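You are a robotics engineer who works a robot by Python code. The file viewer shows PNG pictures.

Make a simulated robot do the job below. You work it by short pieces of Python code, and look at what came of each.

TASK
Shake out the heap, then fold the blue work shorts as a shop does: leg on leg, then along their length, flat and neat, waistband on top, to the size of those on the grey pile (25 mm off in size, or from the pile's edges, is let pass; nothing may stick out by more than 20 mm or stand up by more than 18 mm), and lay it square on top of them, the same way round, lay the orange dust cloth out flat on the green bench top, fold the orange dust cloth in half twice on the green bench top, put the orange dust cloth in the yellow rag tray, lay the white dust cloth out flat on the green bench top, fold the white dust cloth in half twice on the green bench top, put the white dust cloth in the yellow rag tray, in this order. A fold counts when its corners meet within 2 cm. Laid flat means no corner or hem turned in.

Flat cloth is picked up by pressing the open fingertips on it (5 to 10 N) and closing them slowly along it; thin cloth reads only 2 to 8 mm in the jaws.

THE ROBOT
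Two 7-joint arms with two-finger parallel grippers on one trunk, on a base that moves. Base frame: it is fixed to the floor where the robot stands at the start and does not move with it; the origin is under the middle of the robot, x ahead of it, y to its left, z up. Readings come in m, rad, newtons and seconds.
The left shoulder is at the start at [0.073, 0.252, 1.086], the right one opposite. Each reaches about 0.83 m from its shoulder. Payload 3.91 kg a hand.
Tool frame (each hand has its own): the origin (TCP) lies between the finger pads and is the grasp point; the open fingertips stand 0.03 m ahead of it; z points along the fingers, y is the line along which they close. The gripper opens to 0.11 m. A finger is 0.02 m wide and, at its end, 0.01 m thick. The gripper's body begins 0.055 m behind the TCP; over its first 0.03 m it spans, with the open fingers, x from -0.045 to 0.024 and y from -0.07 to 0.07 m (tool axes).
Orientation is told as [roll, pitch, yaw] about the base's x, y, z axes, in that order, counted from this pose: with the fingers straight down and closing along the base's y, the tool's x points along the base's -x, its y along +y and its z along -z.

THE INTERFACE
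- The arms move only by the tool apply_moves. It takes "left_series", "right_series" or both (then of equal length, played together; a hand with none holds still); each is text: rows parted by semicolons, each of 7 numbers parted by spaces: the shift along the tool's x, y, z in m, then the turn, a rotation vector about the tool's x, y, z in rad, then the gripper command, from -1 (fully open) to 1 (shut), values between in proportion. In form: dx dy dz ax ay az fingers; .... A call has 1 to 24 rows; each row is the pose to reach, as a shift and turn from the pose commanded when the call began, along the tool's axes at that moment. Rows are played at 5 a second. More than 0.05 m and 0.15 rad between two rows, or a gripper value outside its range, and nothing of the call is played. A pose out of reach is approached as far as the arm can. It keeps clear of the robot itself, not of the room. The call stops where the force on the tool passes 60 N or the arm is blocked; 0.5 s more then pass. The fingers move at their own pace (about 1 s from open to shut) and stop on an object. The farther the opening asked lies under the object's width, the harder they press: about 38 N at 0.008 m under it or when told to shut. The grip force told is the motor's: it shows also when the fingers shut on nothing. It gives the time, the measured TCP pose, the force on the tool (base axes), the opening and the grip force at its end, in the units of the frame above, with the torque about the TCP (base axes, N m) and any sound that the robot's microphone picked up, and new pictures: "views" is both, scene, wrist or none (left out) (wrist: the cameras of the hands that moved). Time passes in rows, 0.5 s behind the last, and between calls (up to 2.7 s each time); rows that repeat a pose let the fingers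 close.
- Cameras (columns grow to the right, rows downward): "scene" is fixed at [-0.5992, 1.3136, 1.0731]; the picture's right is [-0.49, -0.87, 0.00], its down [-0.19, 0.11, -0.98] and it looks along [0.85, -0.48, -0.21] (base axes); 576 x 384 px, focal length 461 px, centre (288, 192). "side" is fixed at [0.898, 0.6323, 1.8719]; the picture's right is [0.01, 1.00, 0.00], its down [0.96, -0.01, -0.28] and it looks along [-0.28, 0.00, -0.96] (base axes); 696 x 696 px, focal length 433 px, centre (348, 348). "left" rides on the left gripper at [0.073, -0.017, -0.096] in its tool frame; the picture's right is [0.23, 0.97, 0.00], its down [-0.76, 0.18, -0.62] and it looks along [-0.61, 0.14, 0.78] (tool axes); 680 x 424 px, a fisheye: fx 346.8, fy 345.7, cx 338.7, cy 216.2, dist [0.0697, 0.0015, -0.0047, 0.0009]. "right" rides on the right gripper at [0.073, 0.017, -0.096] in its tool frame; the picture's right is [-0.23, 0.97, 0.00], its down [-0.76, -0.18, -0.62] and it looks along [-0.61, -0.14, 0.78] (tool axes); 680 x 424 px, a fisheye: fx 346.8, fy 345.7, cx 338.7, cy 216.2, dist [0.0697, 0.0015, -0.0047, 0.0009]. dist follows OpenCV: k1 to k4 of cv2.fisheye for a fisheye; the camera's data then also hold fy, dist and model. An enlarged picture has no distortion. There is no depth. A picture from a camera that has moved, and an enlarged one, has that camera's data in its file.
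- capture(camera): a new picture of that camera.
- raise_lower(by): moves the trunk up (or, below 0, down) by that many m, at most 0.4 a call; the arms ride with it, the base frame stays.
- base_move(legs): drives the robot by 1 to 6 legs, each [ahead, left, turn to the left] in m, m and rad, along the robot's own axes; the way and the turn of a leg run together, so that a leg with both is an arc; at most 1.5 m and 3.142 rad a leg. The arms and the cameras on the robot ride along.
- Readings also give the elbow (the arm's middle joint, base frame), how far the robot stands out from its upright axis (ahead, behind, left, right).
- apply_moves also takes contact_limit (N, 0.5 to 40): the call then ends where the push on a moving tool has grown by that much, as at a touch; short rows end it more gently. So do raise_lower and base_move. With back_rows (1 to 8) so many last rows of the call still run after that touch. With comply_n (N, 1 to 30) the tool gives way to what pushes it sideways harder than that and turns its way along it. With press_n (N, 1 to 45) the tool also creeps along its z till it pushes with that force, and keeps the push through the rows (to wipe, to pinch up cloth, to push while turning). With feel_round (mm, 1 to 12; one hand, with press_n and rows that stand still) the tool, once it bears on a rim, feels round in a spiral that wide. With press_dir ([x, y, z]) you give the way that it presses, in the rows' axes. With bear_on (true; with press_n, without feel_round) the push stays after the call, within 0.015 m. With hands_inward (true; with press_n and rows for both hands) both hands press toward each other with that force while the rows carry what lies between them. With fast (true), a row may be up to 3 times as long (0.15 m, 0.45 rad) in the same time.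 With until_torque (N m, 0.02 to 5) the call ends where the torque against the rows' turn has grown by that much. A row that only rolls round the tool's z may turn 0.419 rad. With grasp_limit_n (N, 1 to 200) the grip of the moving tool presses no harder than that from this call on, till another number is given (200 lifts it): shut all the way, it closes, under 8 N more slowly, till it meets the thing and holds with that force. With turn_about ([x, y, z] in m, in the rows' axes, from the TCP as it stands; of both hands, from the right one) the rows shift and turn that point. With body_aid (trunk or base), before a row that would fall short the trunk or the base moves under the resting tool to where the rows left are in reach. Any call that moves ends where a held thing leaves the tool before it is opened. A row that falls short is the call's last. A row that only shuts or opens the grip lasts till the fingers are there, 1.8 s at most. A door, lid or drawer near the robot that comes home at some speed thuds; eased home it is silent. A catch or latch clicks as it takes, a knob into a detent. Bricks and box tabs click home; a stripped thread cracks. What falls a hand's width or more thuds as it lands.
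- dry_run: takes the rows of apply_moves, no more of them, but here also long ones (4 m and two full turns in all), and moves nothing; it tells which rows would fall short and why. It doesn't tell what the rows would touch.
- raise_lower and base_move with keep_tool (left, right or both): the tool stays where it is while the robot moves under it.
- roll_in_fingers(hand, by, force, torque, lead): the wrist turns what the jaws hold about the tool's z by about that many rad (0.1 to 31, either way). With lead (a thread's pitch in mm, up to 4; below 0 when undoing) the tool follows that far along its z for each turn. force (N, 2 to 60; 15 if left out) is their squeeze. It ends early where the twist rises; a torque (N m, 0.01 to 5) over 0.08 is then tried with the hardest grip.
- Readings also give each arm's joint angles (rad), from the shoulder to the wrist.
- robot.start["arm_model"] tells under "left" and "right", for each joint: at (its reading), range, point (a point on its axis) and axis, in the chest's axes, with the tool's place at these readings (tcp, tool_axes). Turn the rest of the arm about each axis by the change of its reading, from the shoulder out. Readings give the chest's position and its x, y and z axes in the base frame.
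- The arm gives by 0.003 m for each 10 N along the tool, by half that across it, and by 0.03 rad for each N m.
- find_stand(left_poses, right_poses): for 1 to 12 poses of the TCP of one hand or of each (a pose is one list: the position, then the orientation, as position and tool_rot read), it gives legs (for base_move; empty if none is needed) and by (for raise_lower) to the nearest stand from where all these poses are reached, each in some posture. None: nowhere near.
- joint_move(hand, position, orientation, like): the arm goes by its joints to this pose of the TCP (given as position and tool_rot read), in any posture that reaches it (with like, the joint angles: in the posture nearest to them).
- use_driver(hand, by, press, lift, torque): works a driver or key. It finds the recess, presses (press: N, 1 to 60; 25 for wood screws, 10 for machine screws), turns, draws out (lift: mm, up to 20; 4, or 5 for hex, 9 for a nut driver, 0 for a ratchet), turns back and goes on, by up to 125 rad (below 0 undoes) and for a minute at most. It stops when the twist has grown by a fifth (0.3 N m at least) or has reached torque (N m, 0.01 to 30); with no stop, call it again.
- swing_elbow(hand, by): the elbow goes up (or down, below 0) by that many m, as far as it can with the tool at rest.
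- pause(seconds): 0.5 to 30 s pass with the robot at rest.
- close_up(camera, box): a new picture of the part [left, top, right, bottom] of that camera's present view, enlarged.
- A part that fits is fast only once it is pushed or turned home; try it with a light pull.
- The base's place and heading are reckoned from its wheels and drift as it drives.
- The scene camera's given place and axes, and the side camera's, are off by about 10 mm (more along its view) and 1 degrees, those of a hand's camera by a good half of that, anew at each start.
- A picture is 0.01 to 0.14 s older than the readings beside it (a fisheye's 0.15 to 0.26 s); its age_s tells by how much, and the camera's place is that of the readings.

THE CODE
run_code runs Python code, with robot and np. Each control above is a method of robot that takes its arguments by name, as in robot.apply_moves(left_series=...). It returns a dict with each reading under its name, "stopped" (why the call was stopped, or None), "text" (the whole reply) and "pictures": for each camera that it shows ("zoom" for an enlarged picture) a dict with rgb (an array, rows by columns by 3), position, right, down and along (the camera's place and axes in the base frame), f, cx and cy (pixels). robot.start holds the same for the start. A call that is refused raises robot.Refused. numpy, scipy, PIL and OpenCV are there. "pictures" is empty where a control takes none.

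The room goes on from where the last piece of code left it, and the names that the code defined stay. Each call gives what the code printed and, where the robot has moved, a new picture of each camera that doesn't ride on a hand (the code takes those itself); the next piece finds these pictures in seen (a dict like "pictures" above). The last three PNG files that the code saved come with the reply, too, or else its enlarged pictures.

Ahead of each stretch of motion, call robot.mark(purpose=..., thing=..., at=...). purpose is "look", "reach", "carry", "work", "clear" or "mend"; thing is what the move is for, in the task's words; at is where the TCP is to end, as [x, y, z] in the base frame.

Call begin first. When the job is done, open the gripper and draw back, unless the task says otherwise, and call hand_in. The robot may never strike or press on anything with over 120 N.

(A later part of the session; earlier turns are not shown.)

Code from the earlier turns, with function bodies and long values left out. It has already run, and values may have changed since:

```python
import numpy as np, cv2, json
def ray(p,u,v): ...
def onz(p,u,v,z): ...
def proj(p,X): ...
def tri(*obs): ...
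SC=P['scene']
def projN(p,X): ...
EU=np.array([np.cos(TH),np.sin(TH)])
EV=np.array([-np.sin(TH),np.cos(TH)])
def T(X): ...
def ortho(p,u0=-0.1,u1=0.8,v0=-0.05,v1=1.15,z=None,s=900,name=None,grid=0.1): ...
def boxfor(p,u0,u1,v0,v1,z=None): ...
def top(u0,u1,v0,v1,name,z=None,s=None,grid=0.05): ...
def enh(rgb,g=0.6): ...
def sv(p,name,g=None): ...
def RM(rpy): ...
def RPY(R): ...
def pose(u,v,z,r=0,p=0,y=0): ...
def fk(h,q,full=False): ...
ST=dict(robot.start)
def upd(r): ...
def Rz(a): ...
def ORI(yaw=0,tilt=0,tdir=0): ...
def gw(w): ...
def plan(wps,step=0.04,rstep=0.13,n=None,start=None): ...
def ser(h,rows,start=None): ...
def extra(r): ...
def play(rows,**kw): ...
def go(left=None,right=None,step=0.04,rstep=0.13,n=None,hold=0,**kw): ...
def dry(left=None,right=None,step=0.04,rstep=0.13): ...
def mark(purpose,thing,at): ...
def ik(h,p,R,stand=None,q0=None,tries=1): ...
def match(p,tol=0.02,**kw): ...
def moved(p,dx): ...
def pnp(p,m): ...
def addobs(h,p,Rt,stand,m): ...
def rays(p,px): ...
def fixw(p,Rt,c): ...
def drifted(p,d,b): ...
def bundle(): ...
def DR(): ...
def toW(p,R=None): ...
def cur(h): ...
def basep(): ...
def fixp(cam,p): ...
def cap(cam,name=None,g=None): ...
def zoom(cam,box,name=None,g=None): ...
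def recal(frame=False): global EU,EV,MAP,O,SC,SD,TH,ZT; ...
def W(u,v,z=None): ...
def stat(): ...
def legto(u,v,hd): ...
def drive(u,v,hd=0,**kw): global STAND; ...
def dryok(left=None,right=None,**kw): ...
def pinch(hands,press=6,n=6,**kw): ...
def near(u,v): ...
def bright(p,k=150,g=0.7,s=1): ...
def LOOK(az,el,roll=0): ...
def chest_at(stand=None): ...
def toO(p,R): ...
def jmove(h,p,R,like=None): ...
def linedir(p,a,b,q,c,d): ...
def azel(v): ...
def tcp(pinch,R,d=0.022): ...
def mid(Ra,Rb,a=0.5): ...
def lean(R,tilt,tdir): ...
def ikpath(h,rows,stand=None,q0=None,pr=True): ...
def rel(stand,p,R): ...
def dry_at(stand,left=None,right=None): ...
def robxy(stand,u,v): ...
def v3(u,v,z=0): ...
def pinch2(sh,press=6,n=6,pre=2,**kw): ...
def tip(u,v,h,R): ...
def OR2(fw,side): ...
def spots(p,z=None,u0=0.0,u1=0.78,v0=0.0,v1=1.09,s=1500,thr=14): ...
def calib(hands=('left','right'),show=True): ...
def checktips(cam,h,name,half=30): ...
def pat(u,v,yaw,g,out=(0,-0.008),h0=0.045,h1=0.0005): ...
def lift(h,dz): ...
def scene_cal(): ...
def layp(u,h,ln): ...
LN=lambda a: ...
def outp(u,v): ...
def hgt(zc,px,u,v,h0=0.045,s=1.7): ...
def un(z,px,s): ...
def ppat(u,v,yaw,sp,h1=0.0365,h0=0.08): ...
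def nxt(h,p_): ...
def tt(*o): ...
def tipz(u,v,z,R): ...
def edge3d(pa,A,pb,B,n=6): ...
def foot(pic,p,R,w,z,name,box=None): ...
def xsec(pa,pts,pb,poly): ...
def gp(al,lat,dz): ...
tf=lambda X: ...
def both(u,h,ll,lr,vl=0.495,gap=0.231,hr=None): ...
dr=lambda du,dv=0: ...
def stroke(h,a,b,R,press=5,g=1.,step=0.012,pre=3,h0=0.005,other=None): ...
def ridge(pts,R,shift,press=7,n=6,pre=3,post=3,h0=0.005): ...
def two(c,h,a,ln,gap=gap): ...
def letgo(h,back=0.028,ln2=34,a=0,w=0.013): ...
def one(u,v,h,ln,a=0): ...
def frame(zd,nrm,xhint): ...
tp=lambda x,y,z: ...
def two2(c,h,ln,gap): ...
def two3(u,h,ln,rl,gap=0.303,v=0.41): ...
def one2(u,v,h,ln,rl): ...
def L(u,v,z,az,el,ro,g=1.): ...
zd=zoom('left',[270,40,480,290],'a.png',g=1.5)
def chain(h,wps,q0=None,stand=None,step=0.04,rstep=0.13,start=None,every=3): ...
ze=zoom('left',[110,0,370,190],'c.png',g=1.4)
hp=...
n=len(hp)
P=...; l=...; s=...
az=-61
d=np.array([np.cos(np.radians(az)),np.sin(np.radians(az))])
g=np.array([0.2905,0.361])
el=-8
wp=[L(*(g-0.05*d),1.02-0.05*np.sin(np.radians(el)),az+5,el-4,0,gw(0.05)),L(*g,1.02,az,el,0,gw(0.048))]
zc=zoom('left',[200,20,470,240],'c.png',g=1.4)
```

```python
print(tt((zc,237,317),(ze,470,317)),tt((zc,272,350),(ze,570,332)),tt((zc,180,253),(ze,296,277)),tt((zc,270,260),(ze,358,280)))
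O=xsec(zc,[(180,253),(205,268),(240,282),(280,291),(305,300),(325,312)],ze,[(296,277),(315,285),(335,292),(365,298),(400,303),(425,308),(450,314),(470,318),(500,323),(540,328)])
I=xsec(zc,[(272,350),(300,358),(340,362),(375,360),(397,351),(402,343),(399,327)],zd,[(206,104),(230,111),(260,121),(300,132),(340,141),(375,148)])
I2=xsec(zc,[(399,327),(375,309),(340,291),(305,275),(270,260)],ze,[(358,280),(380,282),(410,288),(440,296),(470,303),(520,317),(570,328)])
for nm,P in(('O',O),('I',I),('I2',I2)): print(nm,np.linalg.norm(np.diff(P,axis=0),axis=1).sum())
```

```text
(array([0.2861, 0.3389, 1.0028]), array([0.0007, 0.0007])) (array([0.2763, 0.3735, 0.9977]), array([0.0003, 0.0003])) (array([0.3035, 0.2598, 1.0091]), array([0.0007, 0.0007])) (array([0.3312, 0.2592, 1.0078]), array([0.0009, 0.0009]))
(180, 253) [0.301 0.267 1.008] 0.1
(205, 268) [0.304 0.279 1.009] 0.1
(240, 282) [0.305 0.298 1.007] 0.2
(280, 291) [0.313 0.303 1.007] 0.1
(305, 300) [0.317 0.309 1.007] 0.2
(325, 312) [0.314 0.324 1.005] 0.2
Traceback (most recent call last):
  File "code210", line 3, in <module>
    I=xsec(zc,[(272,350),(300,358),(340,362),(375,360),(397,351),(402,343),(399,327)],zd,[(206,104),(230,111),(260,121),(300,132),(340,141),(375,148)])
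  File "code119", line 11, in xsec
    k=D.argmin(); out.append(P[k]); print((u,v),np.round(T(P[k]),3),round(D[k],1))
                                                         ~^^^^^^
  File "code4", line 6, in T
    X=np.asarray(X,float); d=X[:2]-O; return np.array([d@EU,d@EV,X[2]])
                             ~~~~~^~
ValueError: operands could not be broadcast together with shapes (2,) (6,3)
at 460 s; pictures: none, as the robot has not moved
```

```python
Oo=O.copy()
O1=ze['position'][:2]-0.1162*EU-0.4584*EV; O2=zd['position'][:2]-0.2717*EU-0.6013*EV
print(O1,O2); O=(O1+O2)/2
stat()
I1=xsec(zc,[(272,350),(300,358),(340,362),(375,360),(397,351),(402,343),(399,327)],zd,[(206,104),(230,111),(260,121),(300,132),(340,141),(375,148)])
I2=xsec(zc,[(399,327),(375,309),(340,291),(305,275),(270,260)],ze,[(358,280),(380,282),(410,288),(440,296),(470,303),(520,317),(570,328)])
for nm,Pp in(('O',Oo),('I',I1),('I2',I2)): print(nm,np.linalg.norm(np.diff(Pp,axis=0),axis=1).sum())
```

```text
[ 0.4713 -0.0649] [ 0.4714 -0.065 ]
left T [0.2783 0.3895 1.0243] rpy [  2. -82. -49.] F [-0.6, 0.3, -0.1] w 0.0479 gf 0.1 q [ 2.09  0.69 -1.69  1.75  0.83 -0.02  0.71]
right T [0.3052 0.2965 1.1736] rpy [ 15.   4. -75.] F [-0.2, -0.9, -0.1] w 0.0045 gf 38.3 q [ 2.44  0.1  -1.26  0.84 -1.66  1.81 -0.84]
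base [-0.3337  0.3751] -0.6 chest [-0.283   0.3729  1.1039] t 459.5
(272, 350) [0.276 0.375 0.998] 0.2
(300, 358) [0.278 0.379 0.997] 0.2
(340, 362) [0.285 0.378 0.998] 0.4
(375, 360) [0.295 0.373 0.999] 0.4
(397, 351) [0.305 0.365 1.   ] 0.1
(402, 343) [0.311 0.358 1.   ] 0.3
(399, 327) [0.322 0.342 1.002] 0.2
(399, 327) [0.319 0.346 1.001] 0.2
(375, 309) [0.325 0.328 1.002] 0.3
(340, 291) [0.323 0.315 1.002] 0.2
(305, 275) [0.322 0.299 1.003] 0.3
(270, 260) [0.319 0.283 1.004] 0.2
O 0.06334892571805059
I 0.06523584631297444
I2 0.06379357053034328
at 460 s; pictures: none, as the robot has not moved
```

```python
g=np.array([0.2925,0.360])
wp=[L(*g,1.02,-47,-8,0,gw(0.042))]
rows=plan({'left':wp},0.02,0.09)
p_,R_,_=rows['left'][-1]
rows['left']+=[(p_,R_,gw(0.042)+(1-gw(0.042))*a) for a in (0.25,0.5,0.75,1,1,1)]
mark('mend','orange dust cloth',p_)
r=play(rows); stat()
zc=zoom('left',[200,20,470,240],'c.png',g=1.4)
```

```text
>> left joints allow a turn about the tool's z of: [5.76, -3.491]
left T [0.2718 0.3826 1.0236] rpy [ -1. -82. -32.] F [0.3, 0.2, 0.1] w 0.0031 gf 5.2 q [ 1.7   0.62 -1.21  1.9   0.46 -0.52  0.83]
right T [0.3054 0.2963 1.1734] rpy [ 15.   4. -75.] F [0.3, -0.1, -0.8] w 0.0045 gf 38.3 q [ 2.44  0.1  -1.26  0.84 -1.66  1.81 -0.84]
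base [-0.3337  0.3751] -0.6 chest [-0.2829  0.3727  1.1039] t 472.1
at 472 s; pictures: scene, side, c.png
```

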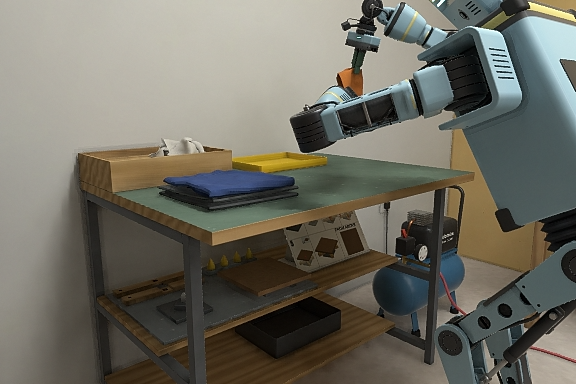

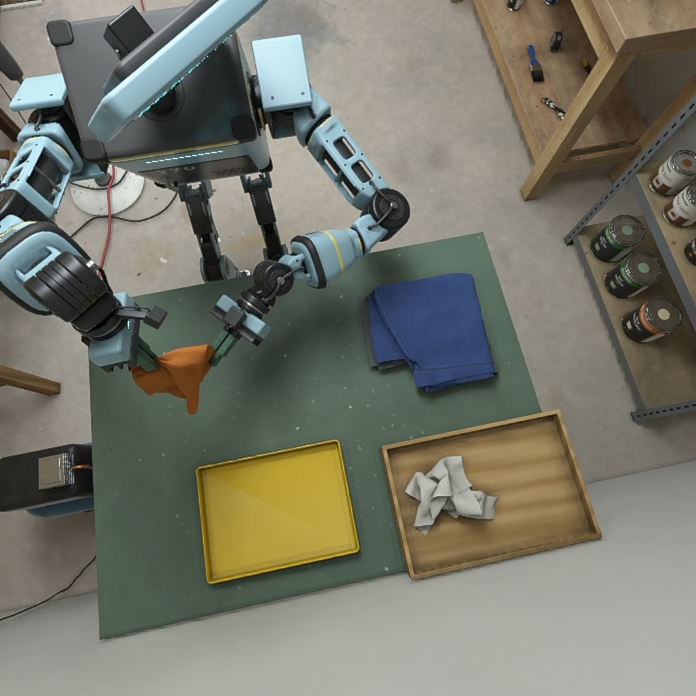

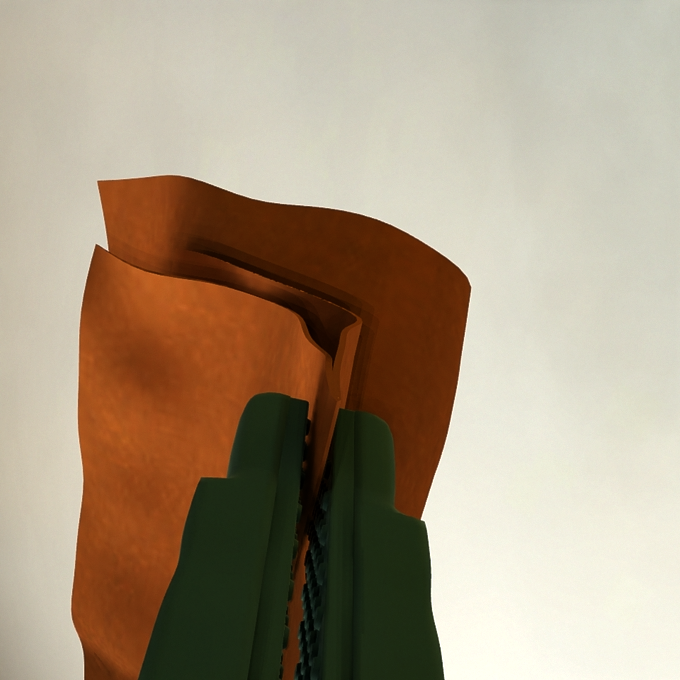

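```python
def P_(u,v,z,R,g=1.): return (tipz(u,v,z,R),R,g)
pR,RR=cur('right')
L1=P_(0.275,0.425,1.10,ORI(-58,50,-47))
L2=P_(0.29,0.45,1.15,ORI(-72,32,-25))
L3=P_(0.33,0.43,1.22,ORI(-100,40,0))
L4=L(0.39,0.37,1.29,-5,-12,-180)
wl=[L1,L2,L3,L4]
R1=(pR,RR,1.)
R2=(pR+v3(-0.01,-0.03,0.035),RR,gw(0.035))
R3=P_(0.27,0.16,1.12,ORI(-115,42,10),gw(0.05))
R4=L(0.26,0.2,1.02,25,-12,-180,gw(0.056))
wr=[R1,R2,R3,R4]
chain('left',wl); chain('right',wr); print(dryok(left=wl,right=wr)[1])
```

```text
0 [0.29 0.38 1.04] 0.0 [ 1.88  0.69 -1.29  1.93  0.74 -0.59  0.7 ] [0.01 0.81 1.04]
3 [0.28 0.42 1.09] 0.0 [ 2.2   0.69 -1.32  1.82  1.39 -0.96  0.24] [0.01 0.81 1.13]
6 [0.28 0.44 1.13] 0.0 [ 2.39  0.55 -1.35  1.58  1.55 -1.32 -0.05] [0.02 0.77 1.19]
9 [0.3  0.45 1.17] 0.0 [ 2.53  0.39 -1.43  1.35  1.53 -1.52 -0.37] [0.03 0.72 1.23]
12 [0.32 0.43 1.21] 0.0 [ 2.63  0.23 -1.49  1.16  1.44 -1.55 -0.73] [0.02 0.67 1.26]
15 [0.34 0.42 1.24] 0.0 [ 2.67  0.15 -1.56  1.1   1.33 -1.49 -1.03] [0.02 0.64 1.28]
18 [0.36 0.41 1.26] 0.0 [ 2.71  0.12 -1.64  1.11  1.22 -1.39 -1.3 ] [0.01 0.63 1.28]
21 [0.38 0.39 1.28] 0.0 [ 2.73  0.12 -1.7   1.16  1.1  -1.25 -1.53] [0.01 0.63 1.29]
24 [0.39 0.38 1.29] 0.0 [ 2.74  0.14 -1.77  1.23  0.98 -1.09 -1.75] [0.01 0.64 1.29]
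25 [0.39 0.37 1.29] 0.0 [ 2.74  0.16 -1.8   1.26  0.94 -1.03 -1.82] [0.01 0.64 1.29]
worst 0
0 [0.31 0.29 1.16] 0.0 [ 2.46  0.11 -1.26  0.82 -1.66  1.83 -0.86] [0.04 0.11 1.22]
3 [0.29 0.21 1.16] 0.0 [ 2.38  0.5  -1.18  1.39 -1.7   1.74 -0.52] [ 0.02 -0.02  1.19]
6 [0.27 0.16 1.12] 0.0 [ 2.21  0.79 -1.14  1.85 -1.91  1.53 -0.12] [-0.02 -0.1   1.13]
9 [0.26 0.17 1.08] 0.0 [ 1.99  0.94 -1.06  2.06 -2.05  1.23  0.2 ] [-0.06 -0.14  1.08]
12 [0.26 0.18 1.04] 0.0 [ 1.7   1.02 -0.99  2.2  -2.39  0.94  0.62] [-0.08 -0.15  1.03]
14 [0.26 0.2  1.02] 0.0 [ 1.44  0.96 -0.89  2.23 -2.75  0.83  0.92] [-0.09 -0.14  0.98]
worst 0
every row is in reach
at 472 s; pictures: scene, side
```

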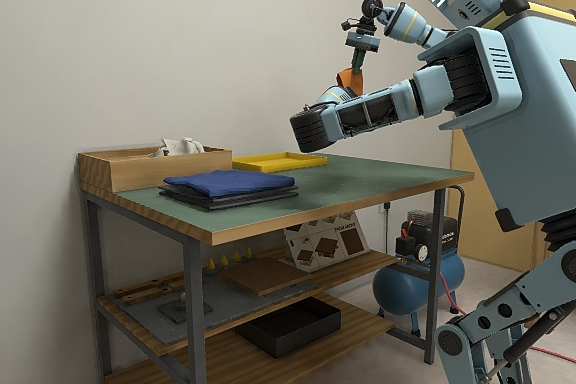

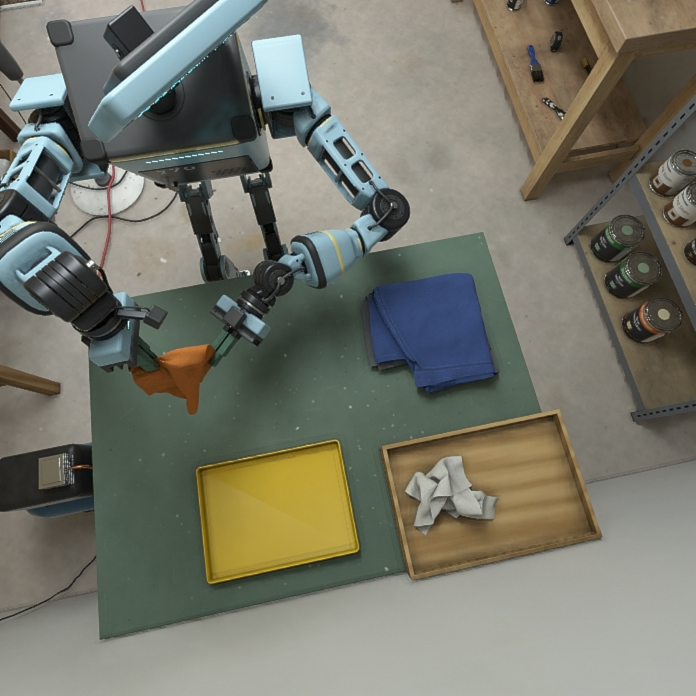

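```python
L1=P_(0.275,0.425,1.115,ORI(-58,50,-47)); L2=P_(0.29,0.45,1.18,ORI(-72,32,-25)); L3=P_(0.33,0.43,1.24,ORI(-100,40,0))
wl=[L1,L2,L3,L4]
R4=L(0.26,0.2,1.02,25,-18,-180,gw(0.056)); wr=[R1,R2,R3,R4]
ok,t=dryok(left=wl,right=wr); print(t)
if ok:
    mark('mend','orange dust cloth',L4[0])
    r=go(left=wl,right=wr,step=0.03,rstep=0.11); stat()
    za=zoom('scene',[260,30,400,150],'a.png'); zb=zoom('side',[120,320,280,470],'b.png'); zc=cap('right','c.png')
```

```text
every row is in reach
>> left joints allow a turn about the tool's z of: [2.094, -3.84] | right joints allow a turn about the tool's z of: [3.316, -2.793]
>> left joints allow a turn about the tool's z of: [1.222, -5.585] | right joints allow a turn about the tool's z of: [3.491, -4.538]
left T [0.3618 0.3726 1.2945] rpy [  -0.   78. -171.] F [-0.3, 0.6, -1.4] w 0.0031 gf 6.0 q [ 2.69  0.16 -1.71  1.26  0.89 -1.07 -1.86]
right T [0.2344 0.1868 1.028 ] rpy [   0.   72. -141.] F [0.5, -0.2, 0.2] w 0.0588 gf 0.2 q [ 1.62  0.99 -1.03  2.22 -2.59  0.89  0.92]
base [-0.3337  0.375 ] -0.6 chest [-0.2825  0.3727  1.1033] t 479.7
at 482 s; pictures: scene, side, a.png, b.png, c.png
```

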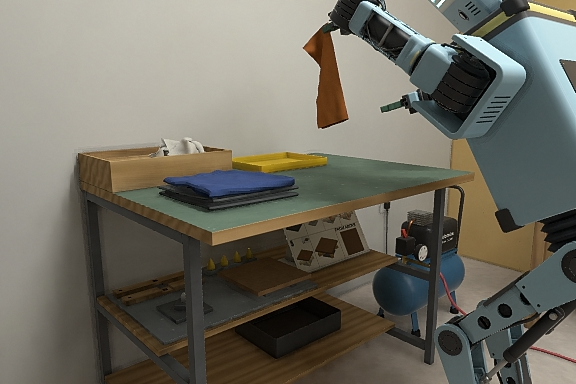

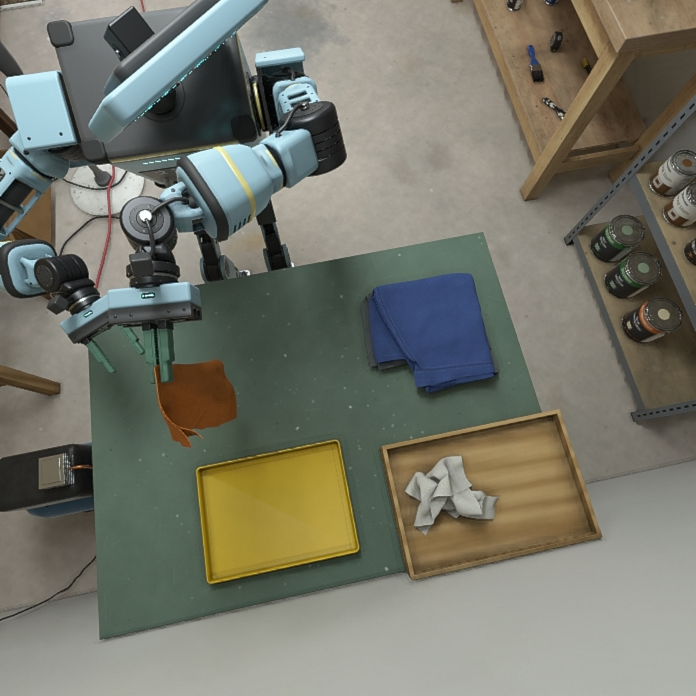

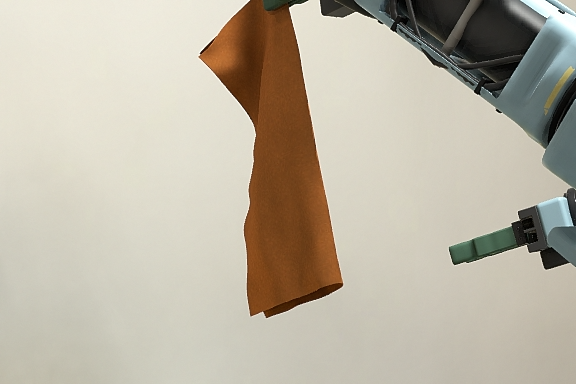

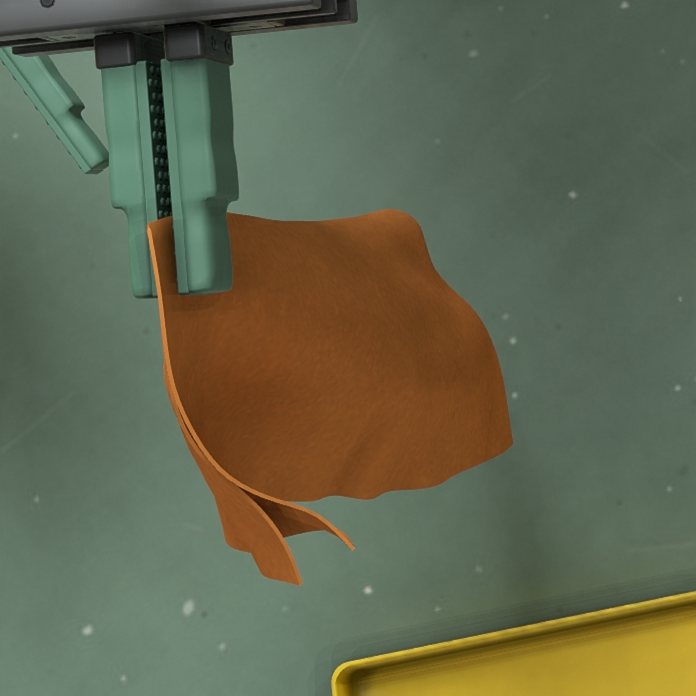

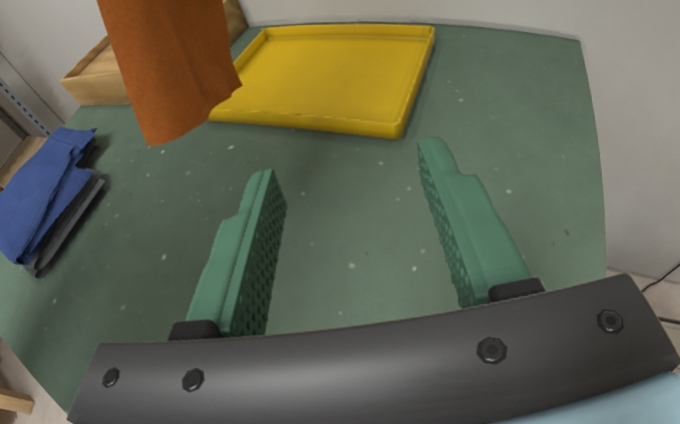

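```python
za=zoom('scene',[308,104,356,136],'a.png',g=1.4); zb=zoom('side',[185,350,250,440],'b.png',g=1.3); zc=zoom('right',[110,30,270,170],'c.png',g=1.3)
```

```text
at 483 s; pictures: a.png, b.png, c.png
```

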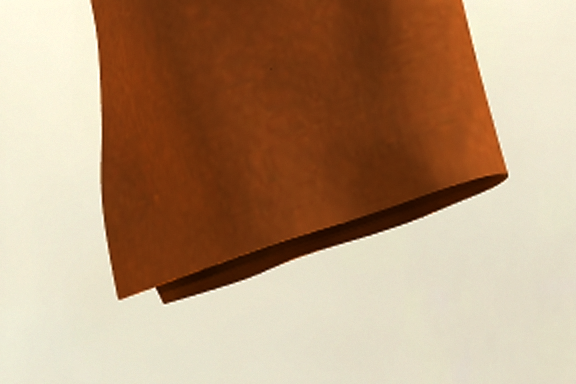

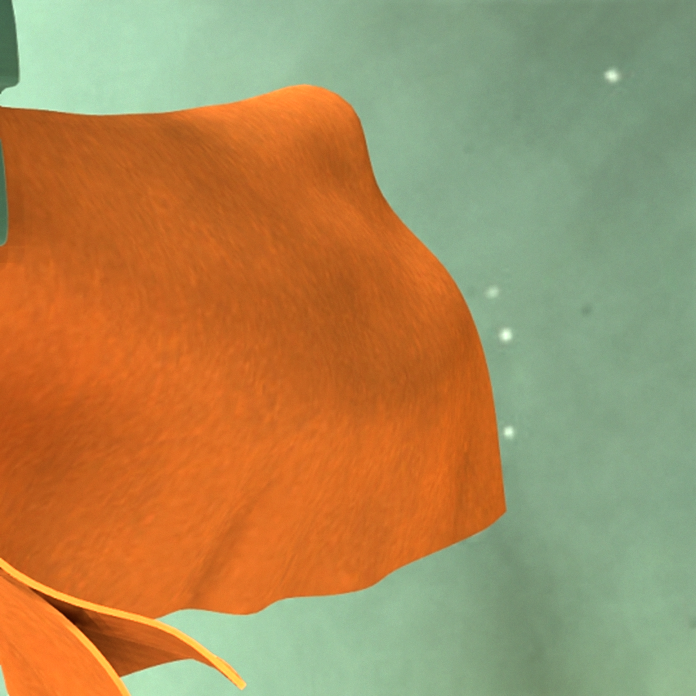

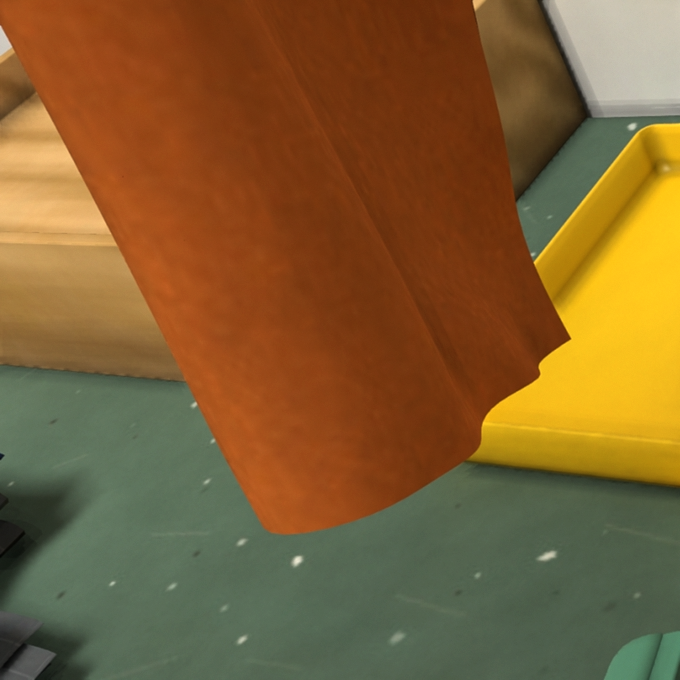

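```python
print(tt((za,118,300),(zb,506,513)),tt((za,165,304),(zc,571,339)))
Hl=xsec(zb,[(506,513),(498,430),(487,355),(470,305),(440,262),(410,230),(385,200),(368,160),(360,120),(343,97),(320,87)],za,[(118,300),(200,272),(300,237),(400,205),(470,183),(500,174),(508,175)])
print()
Hr=xsec(zc,[(571,339),(543,360),(538,376),(515,391),(492,408),(482,430),(476,453),(440,478),(400,500),(340,524),(300,533),(272,531)],za,[(165,304),(240,283),(300,257),(380,235),(450,208),(495,187),(508,177)])
for nm,Pp in(('l',Hl),('r',Hr)): print(nm,np.linalg.norm(np.diff(Pp,axis=0),axis=1).sum())
```

```text
(array([0.3964, 0.389 , 0.9529]), array([0.0014, 0.0014])) (array([0.3905, 0.373 , 0.9515]), array([0.0001, 0.0001]))
(506, 513) [0.397 0.39  0.953] 9.7
(498, 430) [0.375 0.392 0.958] 1.0
(487, 355) [0.355 0.393 0.964] 0.8
(470, 305) [0.342 0.391 0.969] 1.7
(440, 262) [0.329 0.386 0.974] 1.5
(410, 230) [0.32  0.379 0.977] 1.5
(385, 200) [0.311 0.375 0.98 ] 1.2
(368, 160) [0.3   0.372 0.984] 1.2
(360, 120) [0.289 0.372 0.987] 0.5
(343, 97) [0.282 0.369 0.989] 1.3
(320, 87) [0.279 0.364 0.991] 0.6

(571, 339) [0.39  0.372 0.952] 0.5
(543, 360) [0.377 0.372 0.955] 0.2
(538, 376) [0.366 0.364 0.96 ] 0.4
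(515, 391) [0.354 0.362 0.964] 0.3
(492, 408) [0.344 0.36  0.968] 0.2
(482, 430) [0.332 0.353 0.972] 0.3
(476, 453) [0.319 0.342 0.978] 0.3
(440, 478) [0.307 0.341 0.982] 0.7
(400, 500) [0.296 0.341 0.986] 0.1
(340, 524) [0.286 0.349 0.988] 0.1
(300, 533) [0.284 0.362 0.985] 0.1
(272, 531) [0.286 0.376 0.981] 0.1
l 0.13259227523333775
r 0.15004822163901882
at 483 s; pictures: none, as the robot has not moved
```

```python
G=np.array([0.308,0.359,1.005]); az=-4; el=-17
def along(G,az,el,b): 
    return np.array(G)-b*np.array([np.cos(np.radians(az))*np.cos(np.radians(el)),np.sin(np.radians(az))*np.cos(np.radians(el)),np.sin(np.radians(el))])
wr=[L(0.235,0.29,1.03,8,-20,-180,gw(0.054)),L(*along(G,az,el,0.06),az,el,-180,gw(0.052)),L(*G,az,el,-180,gw(0.05))]
chain('right',wr,every=1,step=0.03); print(dryok(right=wr)[1])
```

```text
0 [0.25 0.22 1.02] 0.0 [ 1.64  0.89 -1.04  2.28 -2.69  1.11  1.02] [-0.06 -0.12  1.  ]
1 [0.24 0.25 1.03] 0.0 [ 1.67  0.77 -1.07  2.31 -2.77  1.32  1.09] [-0.03 -0.09  1.  ]
2 [0.23 0.27 1.03] 0.0 [ 1.79  0.66 -1.21  2.29 -2.82  1.48  1.23] [-0.   -0.07  1.02]
3 [0.24 0.29 1.03] 0.0 [ 1.95  0.56 -1.38  2.24 -2.82  1.58  1.4 ] [ 0.02 -0.04  1.05]
4 [0.24 0.32 1.03] 0.0 [ 2.06  0.43 -1.51  2.15 -2.82  1.66  1.54] [0.04 0.   1.08]
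5 [0.25 0.35 1.03] 0.0 [ 2.11  0.3  -1.58  2.04 -2.82  1.73  1.63] [0.06 0.05 1.1 ]
6 [0.25 0.36 1.02] 0.0 [ 2.12  0.23 -1.62  1.97 -2.82  1.78  1.68] [0.06 0.07 1.1 ]
7 [0.27 0.36 1.01] 0.0 [ 2.13  0.23 -1.65  1.9  -2.82  1.7   1.69] [0.06 0.07 1.1 ]
8 [0.31 0.36 1.  ] 0.0 [ 2.15  0.23 -1.69  1.8  -2.82  1.58  1.7 ] [0.06 0.07 1.1 ]
worst 0
every row is in reach
at 483 s; pictures: scene, side
```

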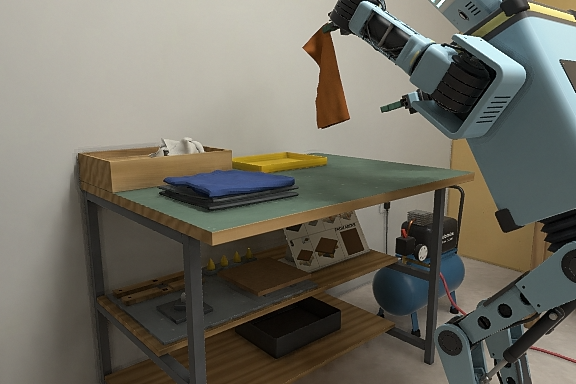

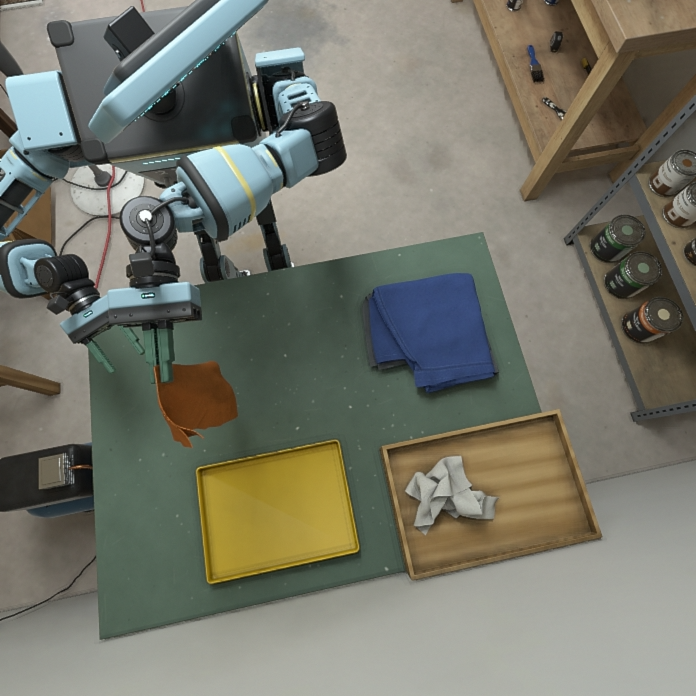

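```python
mark('mend','orange dust cloth',wr[1][0])
r=go(right=wr[:2],step=0.03,rstep=0.11); stat()
za=zoom('scene',[308,98,368,138],'a.png',g=1.4); zb=zoom('side',[175,335,250,440],'b.png',g=1.3); zc=zoom('right',[240,40,460,240],'c.png',g=1.3)
```

```text
>> right joints allow a turn about the tool's z of: [1.396, -5.411]
left T [0.3616 0.3724 1.2942] rpy [  -0.   78. -172.] F [0.7, -0.1, 0.1] w 0.0031 gf 5.7 q [ 2.69  0.16 -1.72  1.26  0.89 -1.07 -1.86]
right T [0.2218 0.3648 1.033 ] rpy [  -0.   73. -171.] F [0.4, -0.1, 0.5] w 0.0525 gf 0.0 q [ 2.08  0.23 -1.57  1.98 -2.86  1.8   1.64]
base [-0.3337  0.3751] -0.6 chest [-0.2817  0.373   1.1036] t 485.4
at 485 s; pictures: scene, side, a.png, b.png, c.png
```

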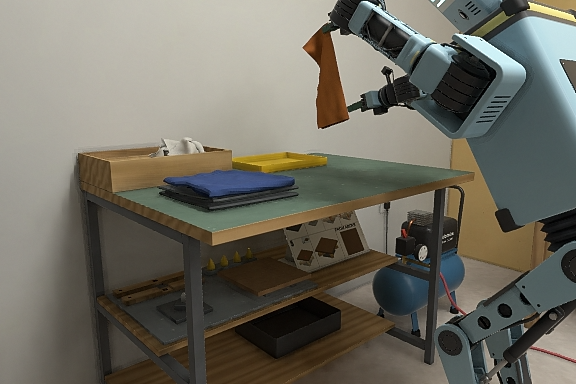

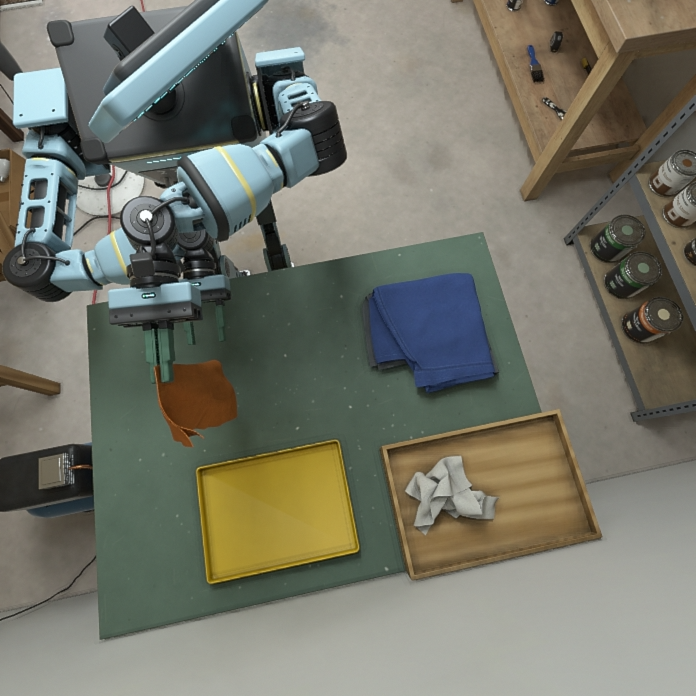

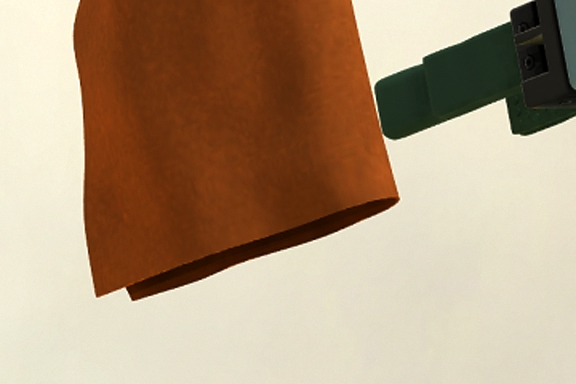

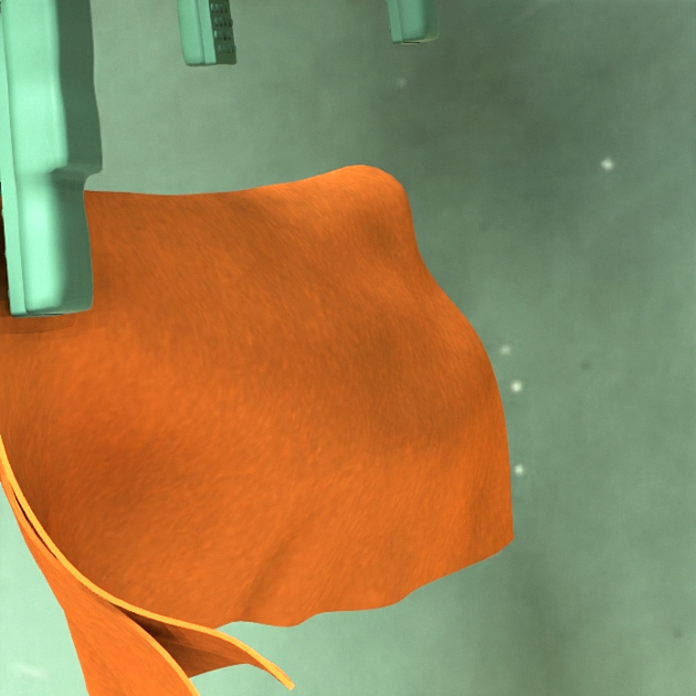

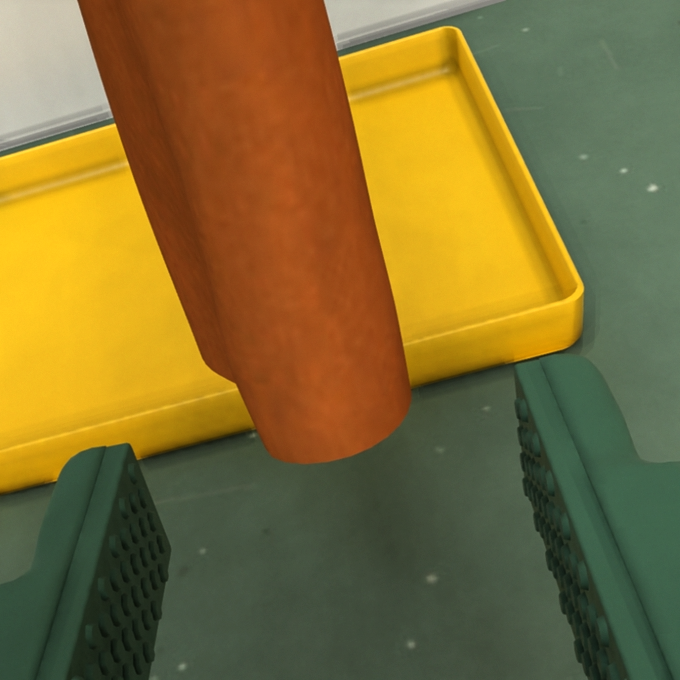

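```python
pR,RR=cur('right')
Hu=xsec(zc,[(268,452),(290,461),(315,463),(345,458),(375,445),(398,427),(410,403)],zb,[(415,240),(410,205),(400,182),(380,169),(360,166),(340,170),(310,178),(270,186)])
Hv=xsec(zc,[(268,452),(290,461),(315,463),(345,458),(375,445),(398,427),(410,403)],za,[(300,225),(350,207),(385,198),(398,199),(390,206),(350,223),(300,243)])
print(np.round((Hu-pR)@RR,4)); print(np.round((Hv-pR)@RR,4))
print(np.round((wr[2][0]+0.03*RR[:,2]-pR)@RR,4))
```

```text
(268, 452) [0.284 0.377 0.99 ] 1.6
(290, 461) [0.295 0.375 0.975] 0.3
(315, 463) [0.278 0.369 0.991] 0.4
(345, 458) [0.277 0.363 0.992] 0.4
(375, 445) [0.277 0.357 0.993] 0.6
(398, 427) [0.278 0.352 0.995] 0.0
(410, 403) [0.28  0.349 0.998] 0.6
(268, 452) [0.294 0.379 0.98 ] 0.5
(290, 461) [0.28  0.373 0.991] 0.4
(315, 463) [0.283 0.369 0.986] 0.2
(345, 458) [0.28  0.363 0.988] 0.4
(375, 445) [0.28  0.357 0.989] 0.3
(398, 427) [0.282 0.352 0.99 ] 0.1
(410, 403) [0.29  0.348 0.988] 0.2
[[-0.023  -0.0167  0.071 ]
 [-0.0349 -0.0154  0.0859]
 [-0.0239 -0.0077  0.0653]
 [-0.0235 -0.002   0.0644]
 [-0.0223  0.0039  0.0649]
 [-0.0201  0.0086  0.0659]
 [-0.0161  0.0115  0.0665]]
[[-0.0305 -0.019   0.0838]
 [-0.0239 -0.0126  0.0676]
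 [-0.0278 -0.0085  0.0717]
 [-0.0261 -0.0023  0.0686]
 [-0.0247  0.0037  0.0688]
 [-0.0231  0.0085  0.071 ]
 [-0.0229  0.0115  0.0787]]
[-0.0017 -0.0003  0.0908]
at 485 s; pictures: none, as the robot has not moved
```

```python
pg=pR+RR@np.array([-0.002,-0.003,0.0605])
mark('mend','orange dust cloth',pg)
rows=plan({'right':[(pg,RR,gw(0.046))]},0.015,0.1); rows['right']+=[(pg,RR,1.)]
r=play(rows); stat()
za=zoom('scene',[308,98,368,138],'a.png',g=1.4); zb=zoom('side',[175,335,250,440],'b.png',g=1.3); zc=zoom('right',[240,40,460,240],'c.png',g=1.3)
```

```text
>> right joints allow a turn about the tool's z of: [1.222, -3.142]
left T [0.3615 0.3723 1.2942] rpy [  -0.   78. -172.] F [0.5, -0.7, -1.6] w 0.0031 gf 6.7 q [ 2.7   0.16 -1.71  1.25  0.9  -1.07 -1.87]
right T [0.2803 0.3629 1.0124] rpy [   0.   73. -170.] F [-0.2, -0.1, -0.1] w 0.0026 gf 37.7 q [ 2.2   0.21 -1.74  1.79 -2.78  1.57  1.75]
base [-0.3337  0.375 ] -0.6 chest [-0.2811  0.3724  1.1006] t 487.4
at 488 s; pictures: scene, side, a.png, b.png, c.png
```

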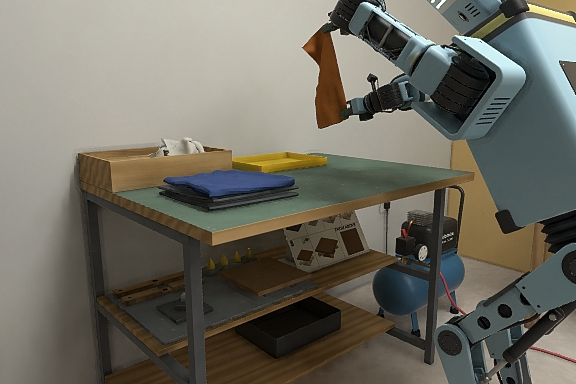

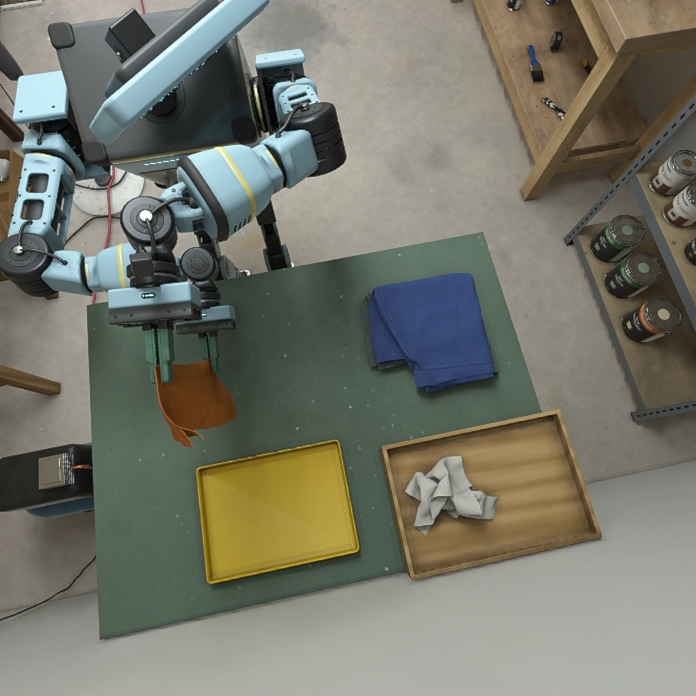

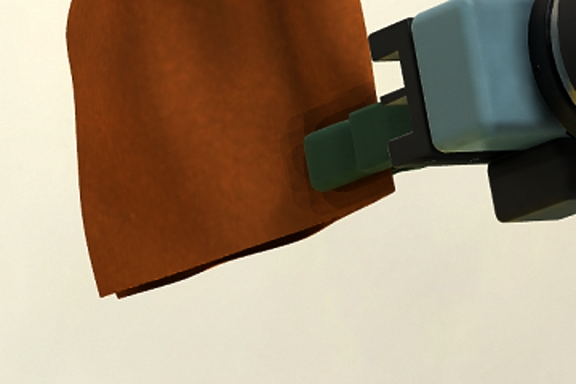

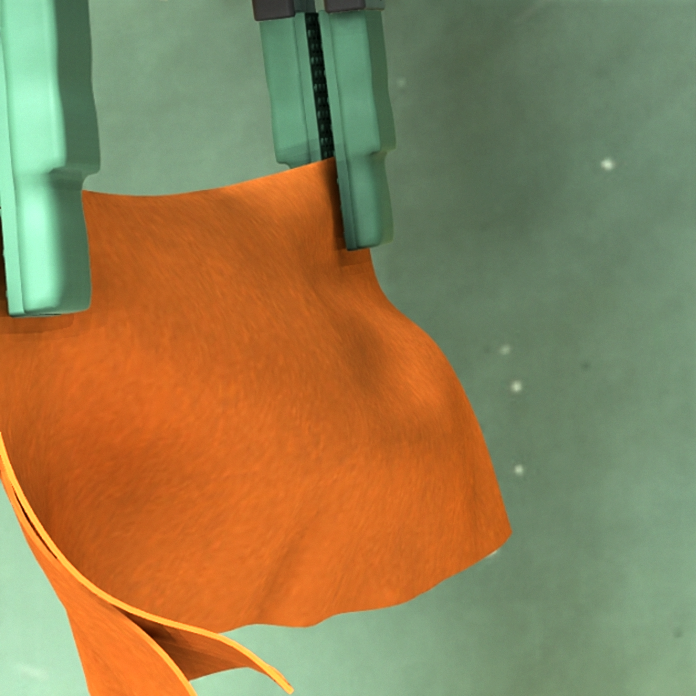

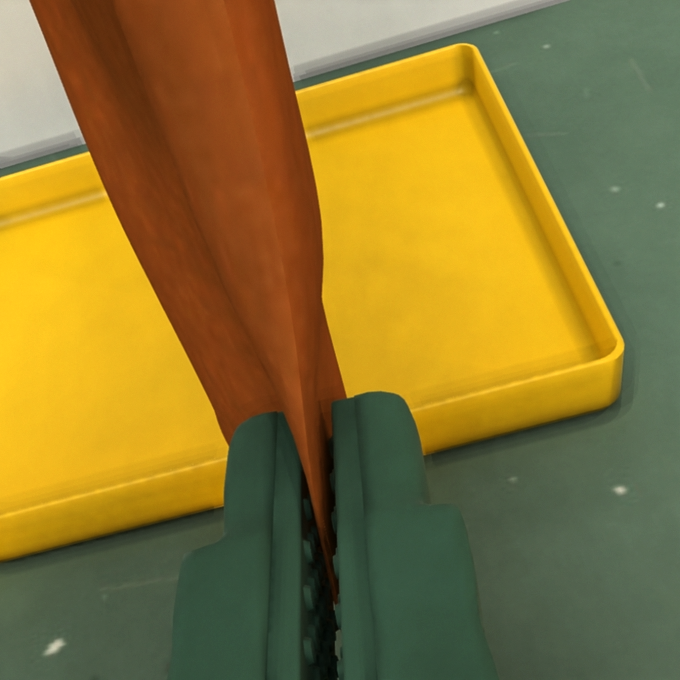

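```python
print({k:v for k,v in ST.items() if 'stand' in k or 'out' in k or 'ahead' in k})
print(r['text'][-900:])
za=zoom('scene',[380,200,576,384],'a.png',g=1.5); zb=zoom('side',[0,0,340,340],'b.png',g=1.5)
print(T(onz(SC,430,363,0.0)), T(onz(SC,441,190,0.76)))
```

```text
{'stands out': [0.73, 0.305, 0.347, 0.349], "left joints allow a turn about the tool's z of": [1.222, -5.585], "right joints allow a turn about the tool's z of": [1.222, -3.142], 'left hand out of reach, approached as far as the arm can': 'row 16 (row 16: joint 4 at its end (1 is at the shoulder); short by 0.01 m and 0.035 rad)', 'right hand out of reach, approached as far as the arm can': "row 16 (row 16: the arm would meet the robot's body; short by 0.01 m and 0.017 rad)"}
-0.008, 1.36, -2.995]
left_contact_force: [0.5, -0.7, -1.6]
left_ft_torque: [0.02, -0.03, 0.03]
left_gripper_width: 0.0031
left_grasp_force: 6.7
left_joint angles: [2.698, 0.162, -1.712, 1.251, 0.899, -1.073, -1.866]
left_elbow: [0.3514, 0.5782, 1.2732]
right_position: [0.6741, 0.3628, 1.0124]
right_tool_rot: [0.003, 1.279, -2.973]
right_contact_force: [-0.2, -0.1, -0.1]
right_ft_torque: [0.02, -0.02, -0.01]
right_gripper_width: 0.0026
right_grasp_force: 37.7
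right_joint angles: [2.201, 0.213, -1.744, 1.791, -2.784, 1.574, 1.749]
right_elbow: [0.5302, 0.0321, 1.1156]
right joints allow a turn about the tool's z of: [1.222, -3.142]
trunk travel left (down, up): [-0.356, 0.158]
robot x, y, heading: [0.0749, 0.2285, 0.229]
stands out: [0.73, 0.305, 0.347, 0.349]
chest position: [0.1266, 0.2385, 1.1006]
chest axes: [[0.8397, 0.1942, -0.5072], [-0.2253, 0.9743, 0.0], [0.4942, 0.1143, 0.8618]]
[0.1154 0.0091 0.    ] [0.0155 0.1854 0.76  ]
at 488 s; pictures: a.png, b.png
```

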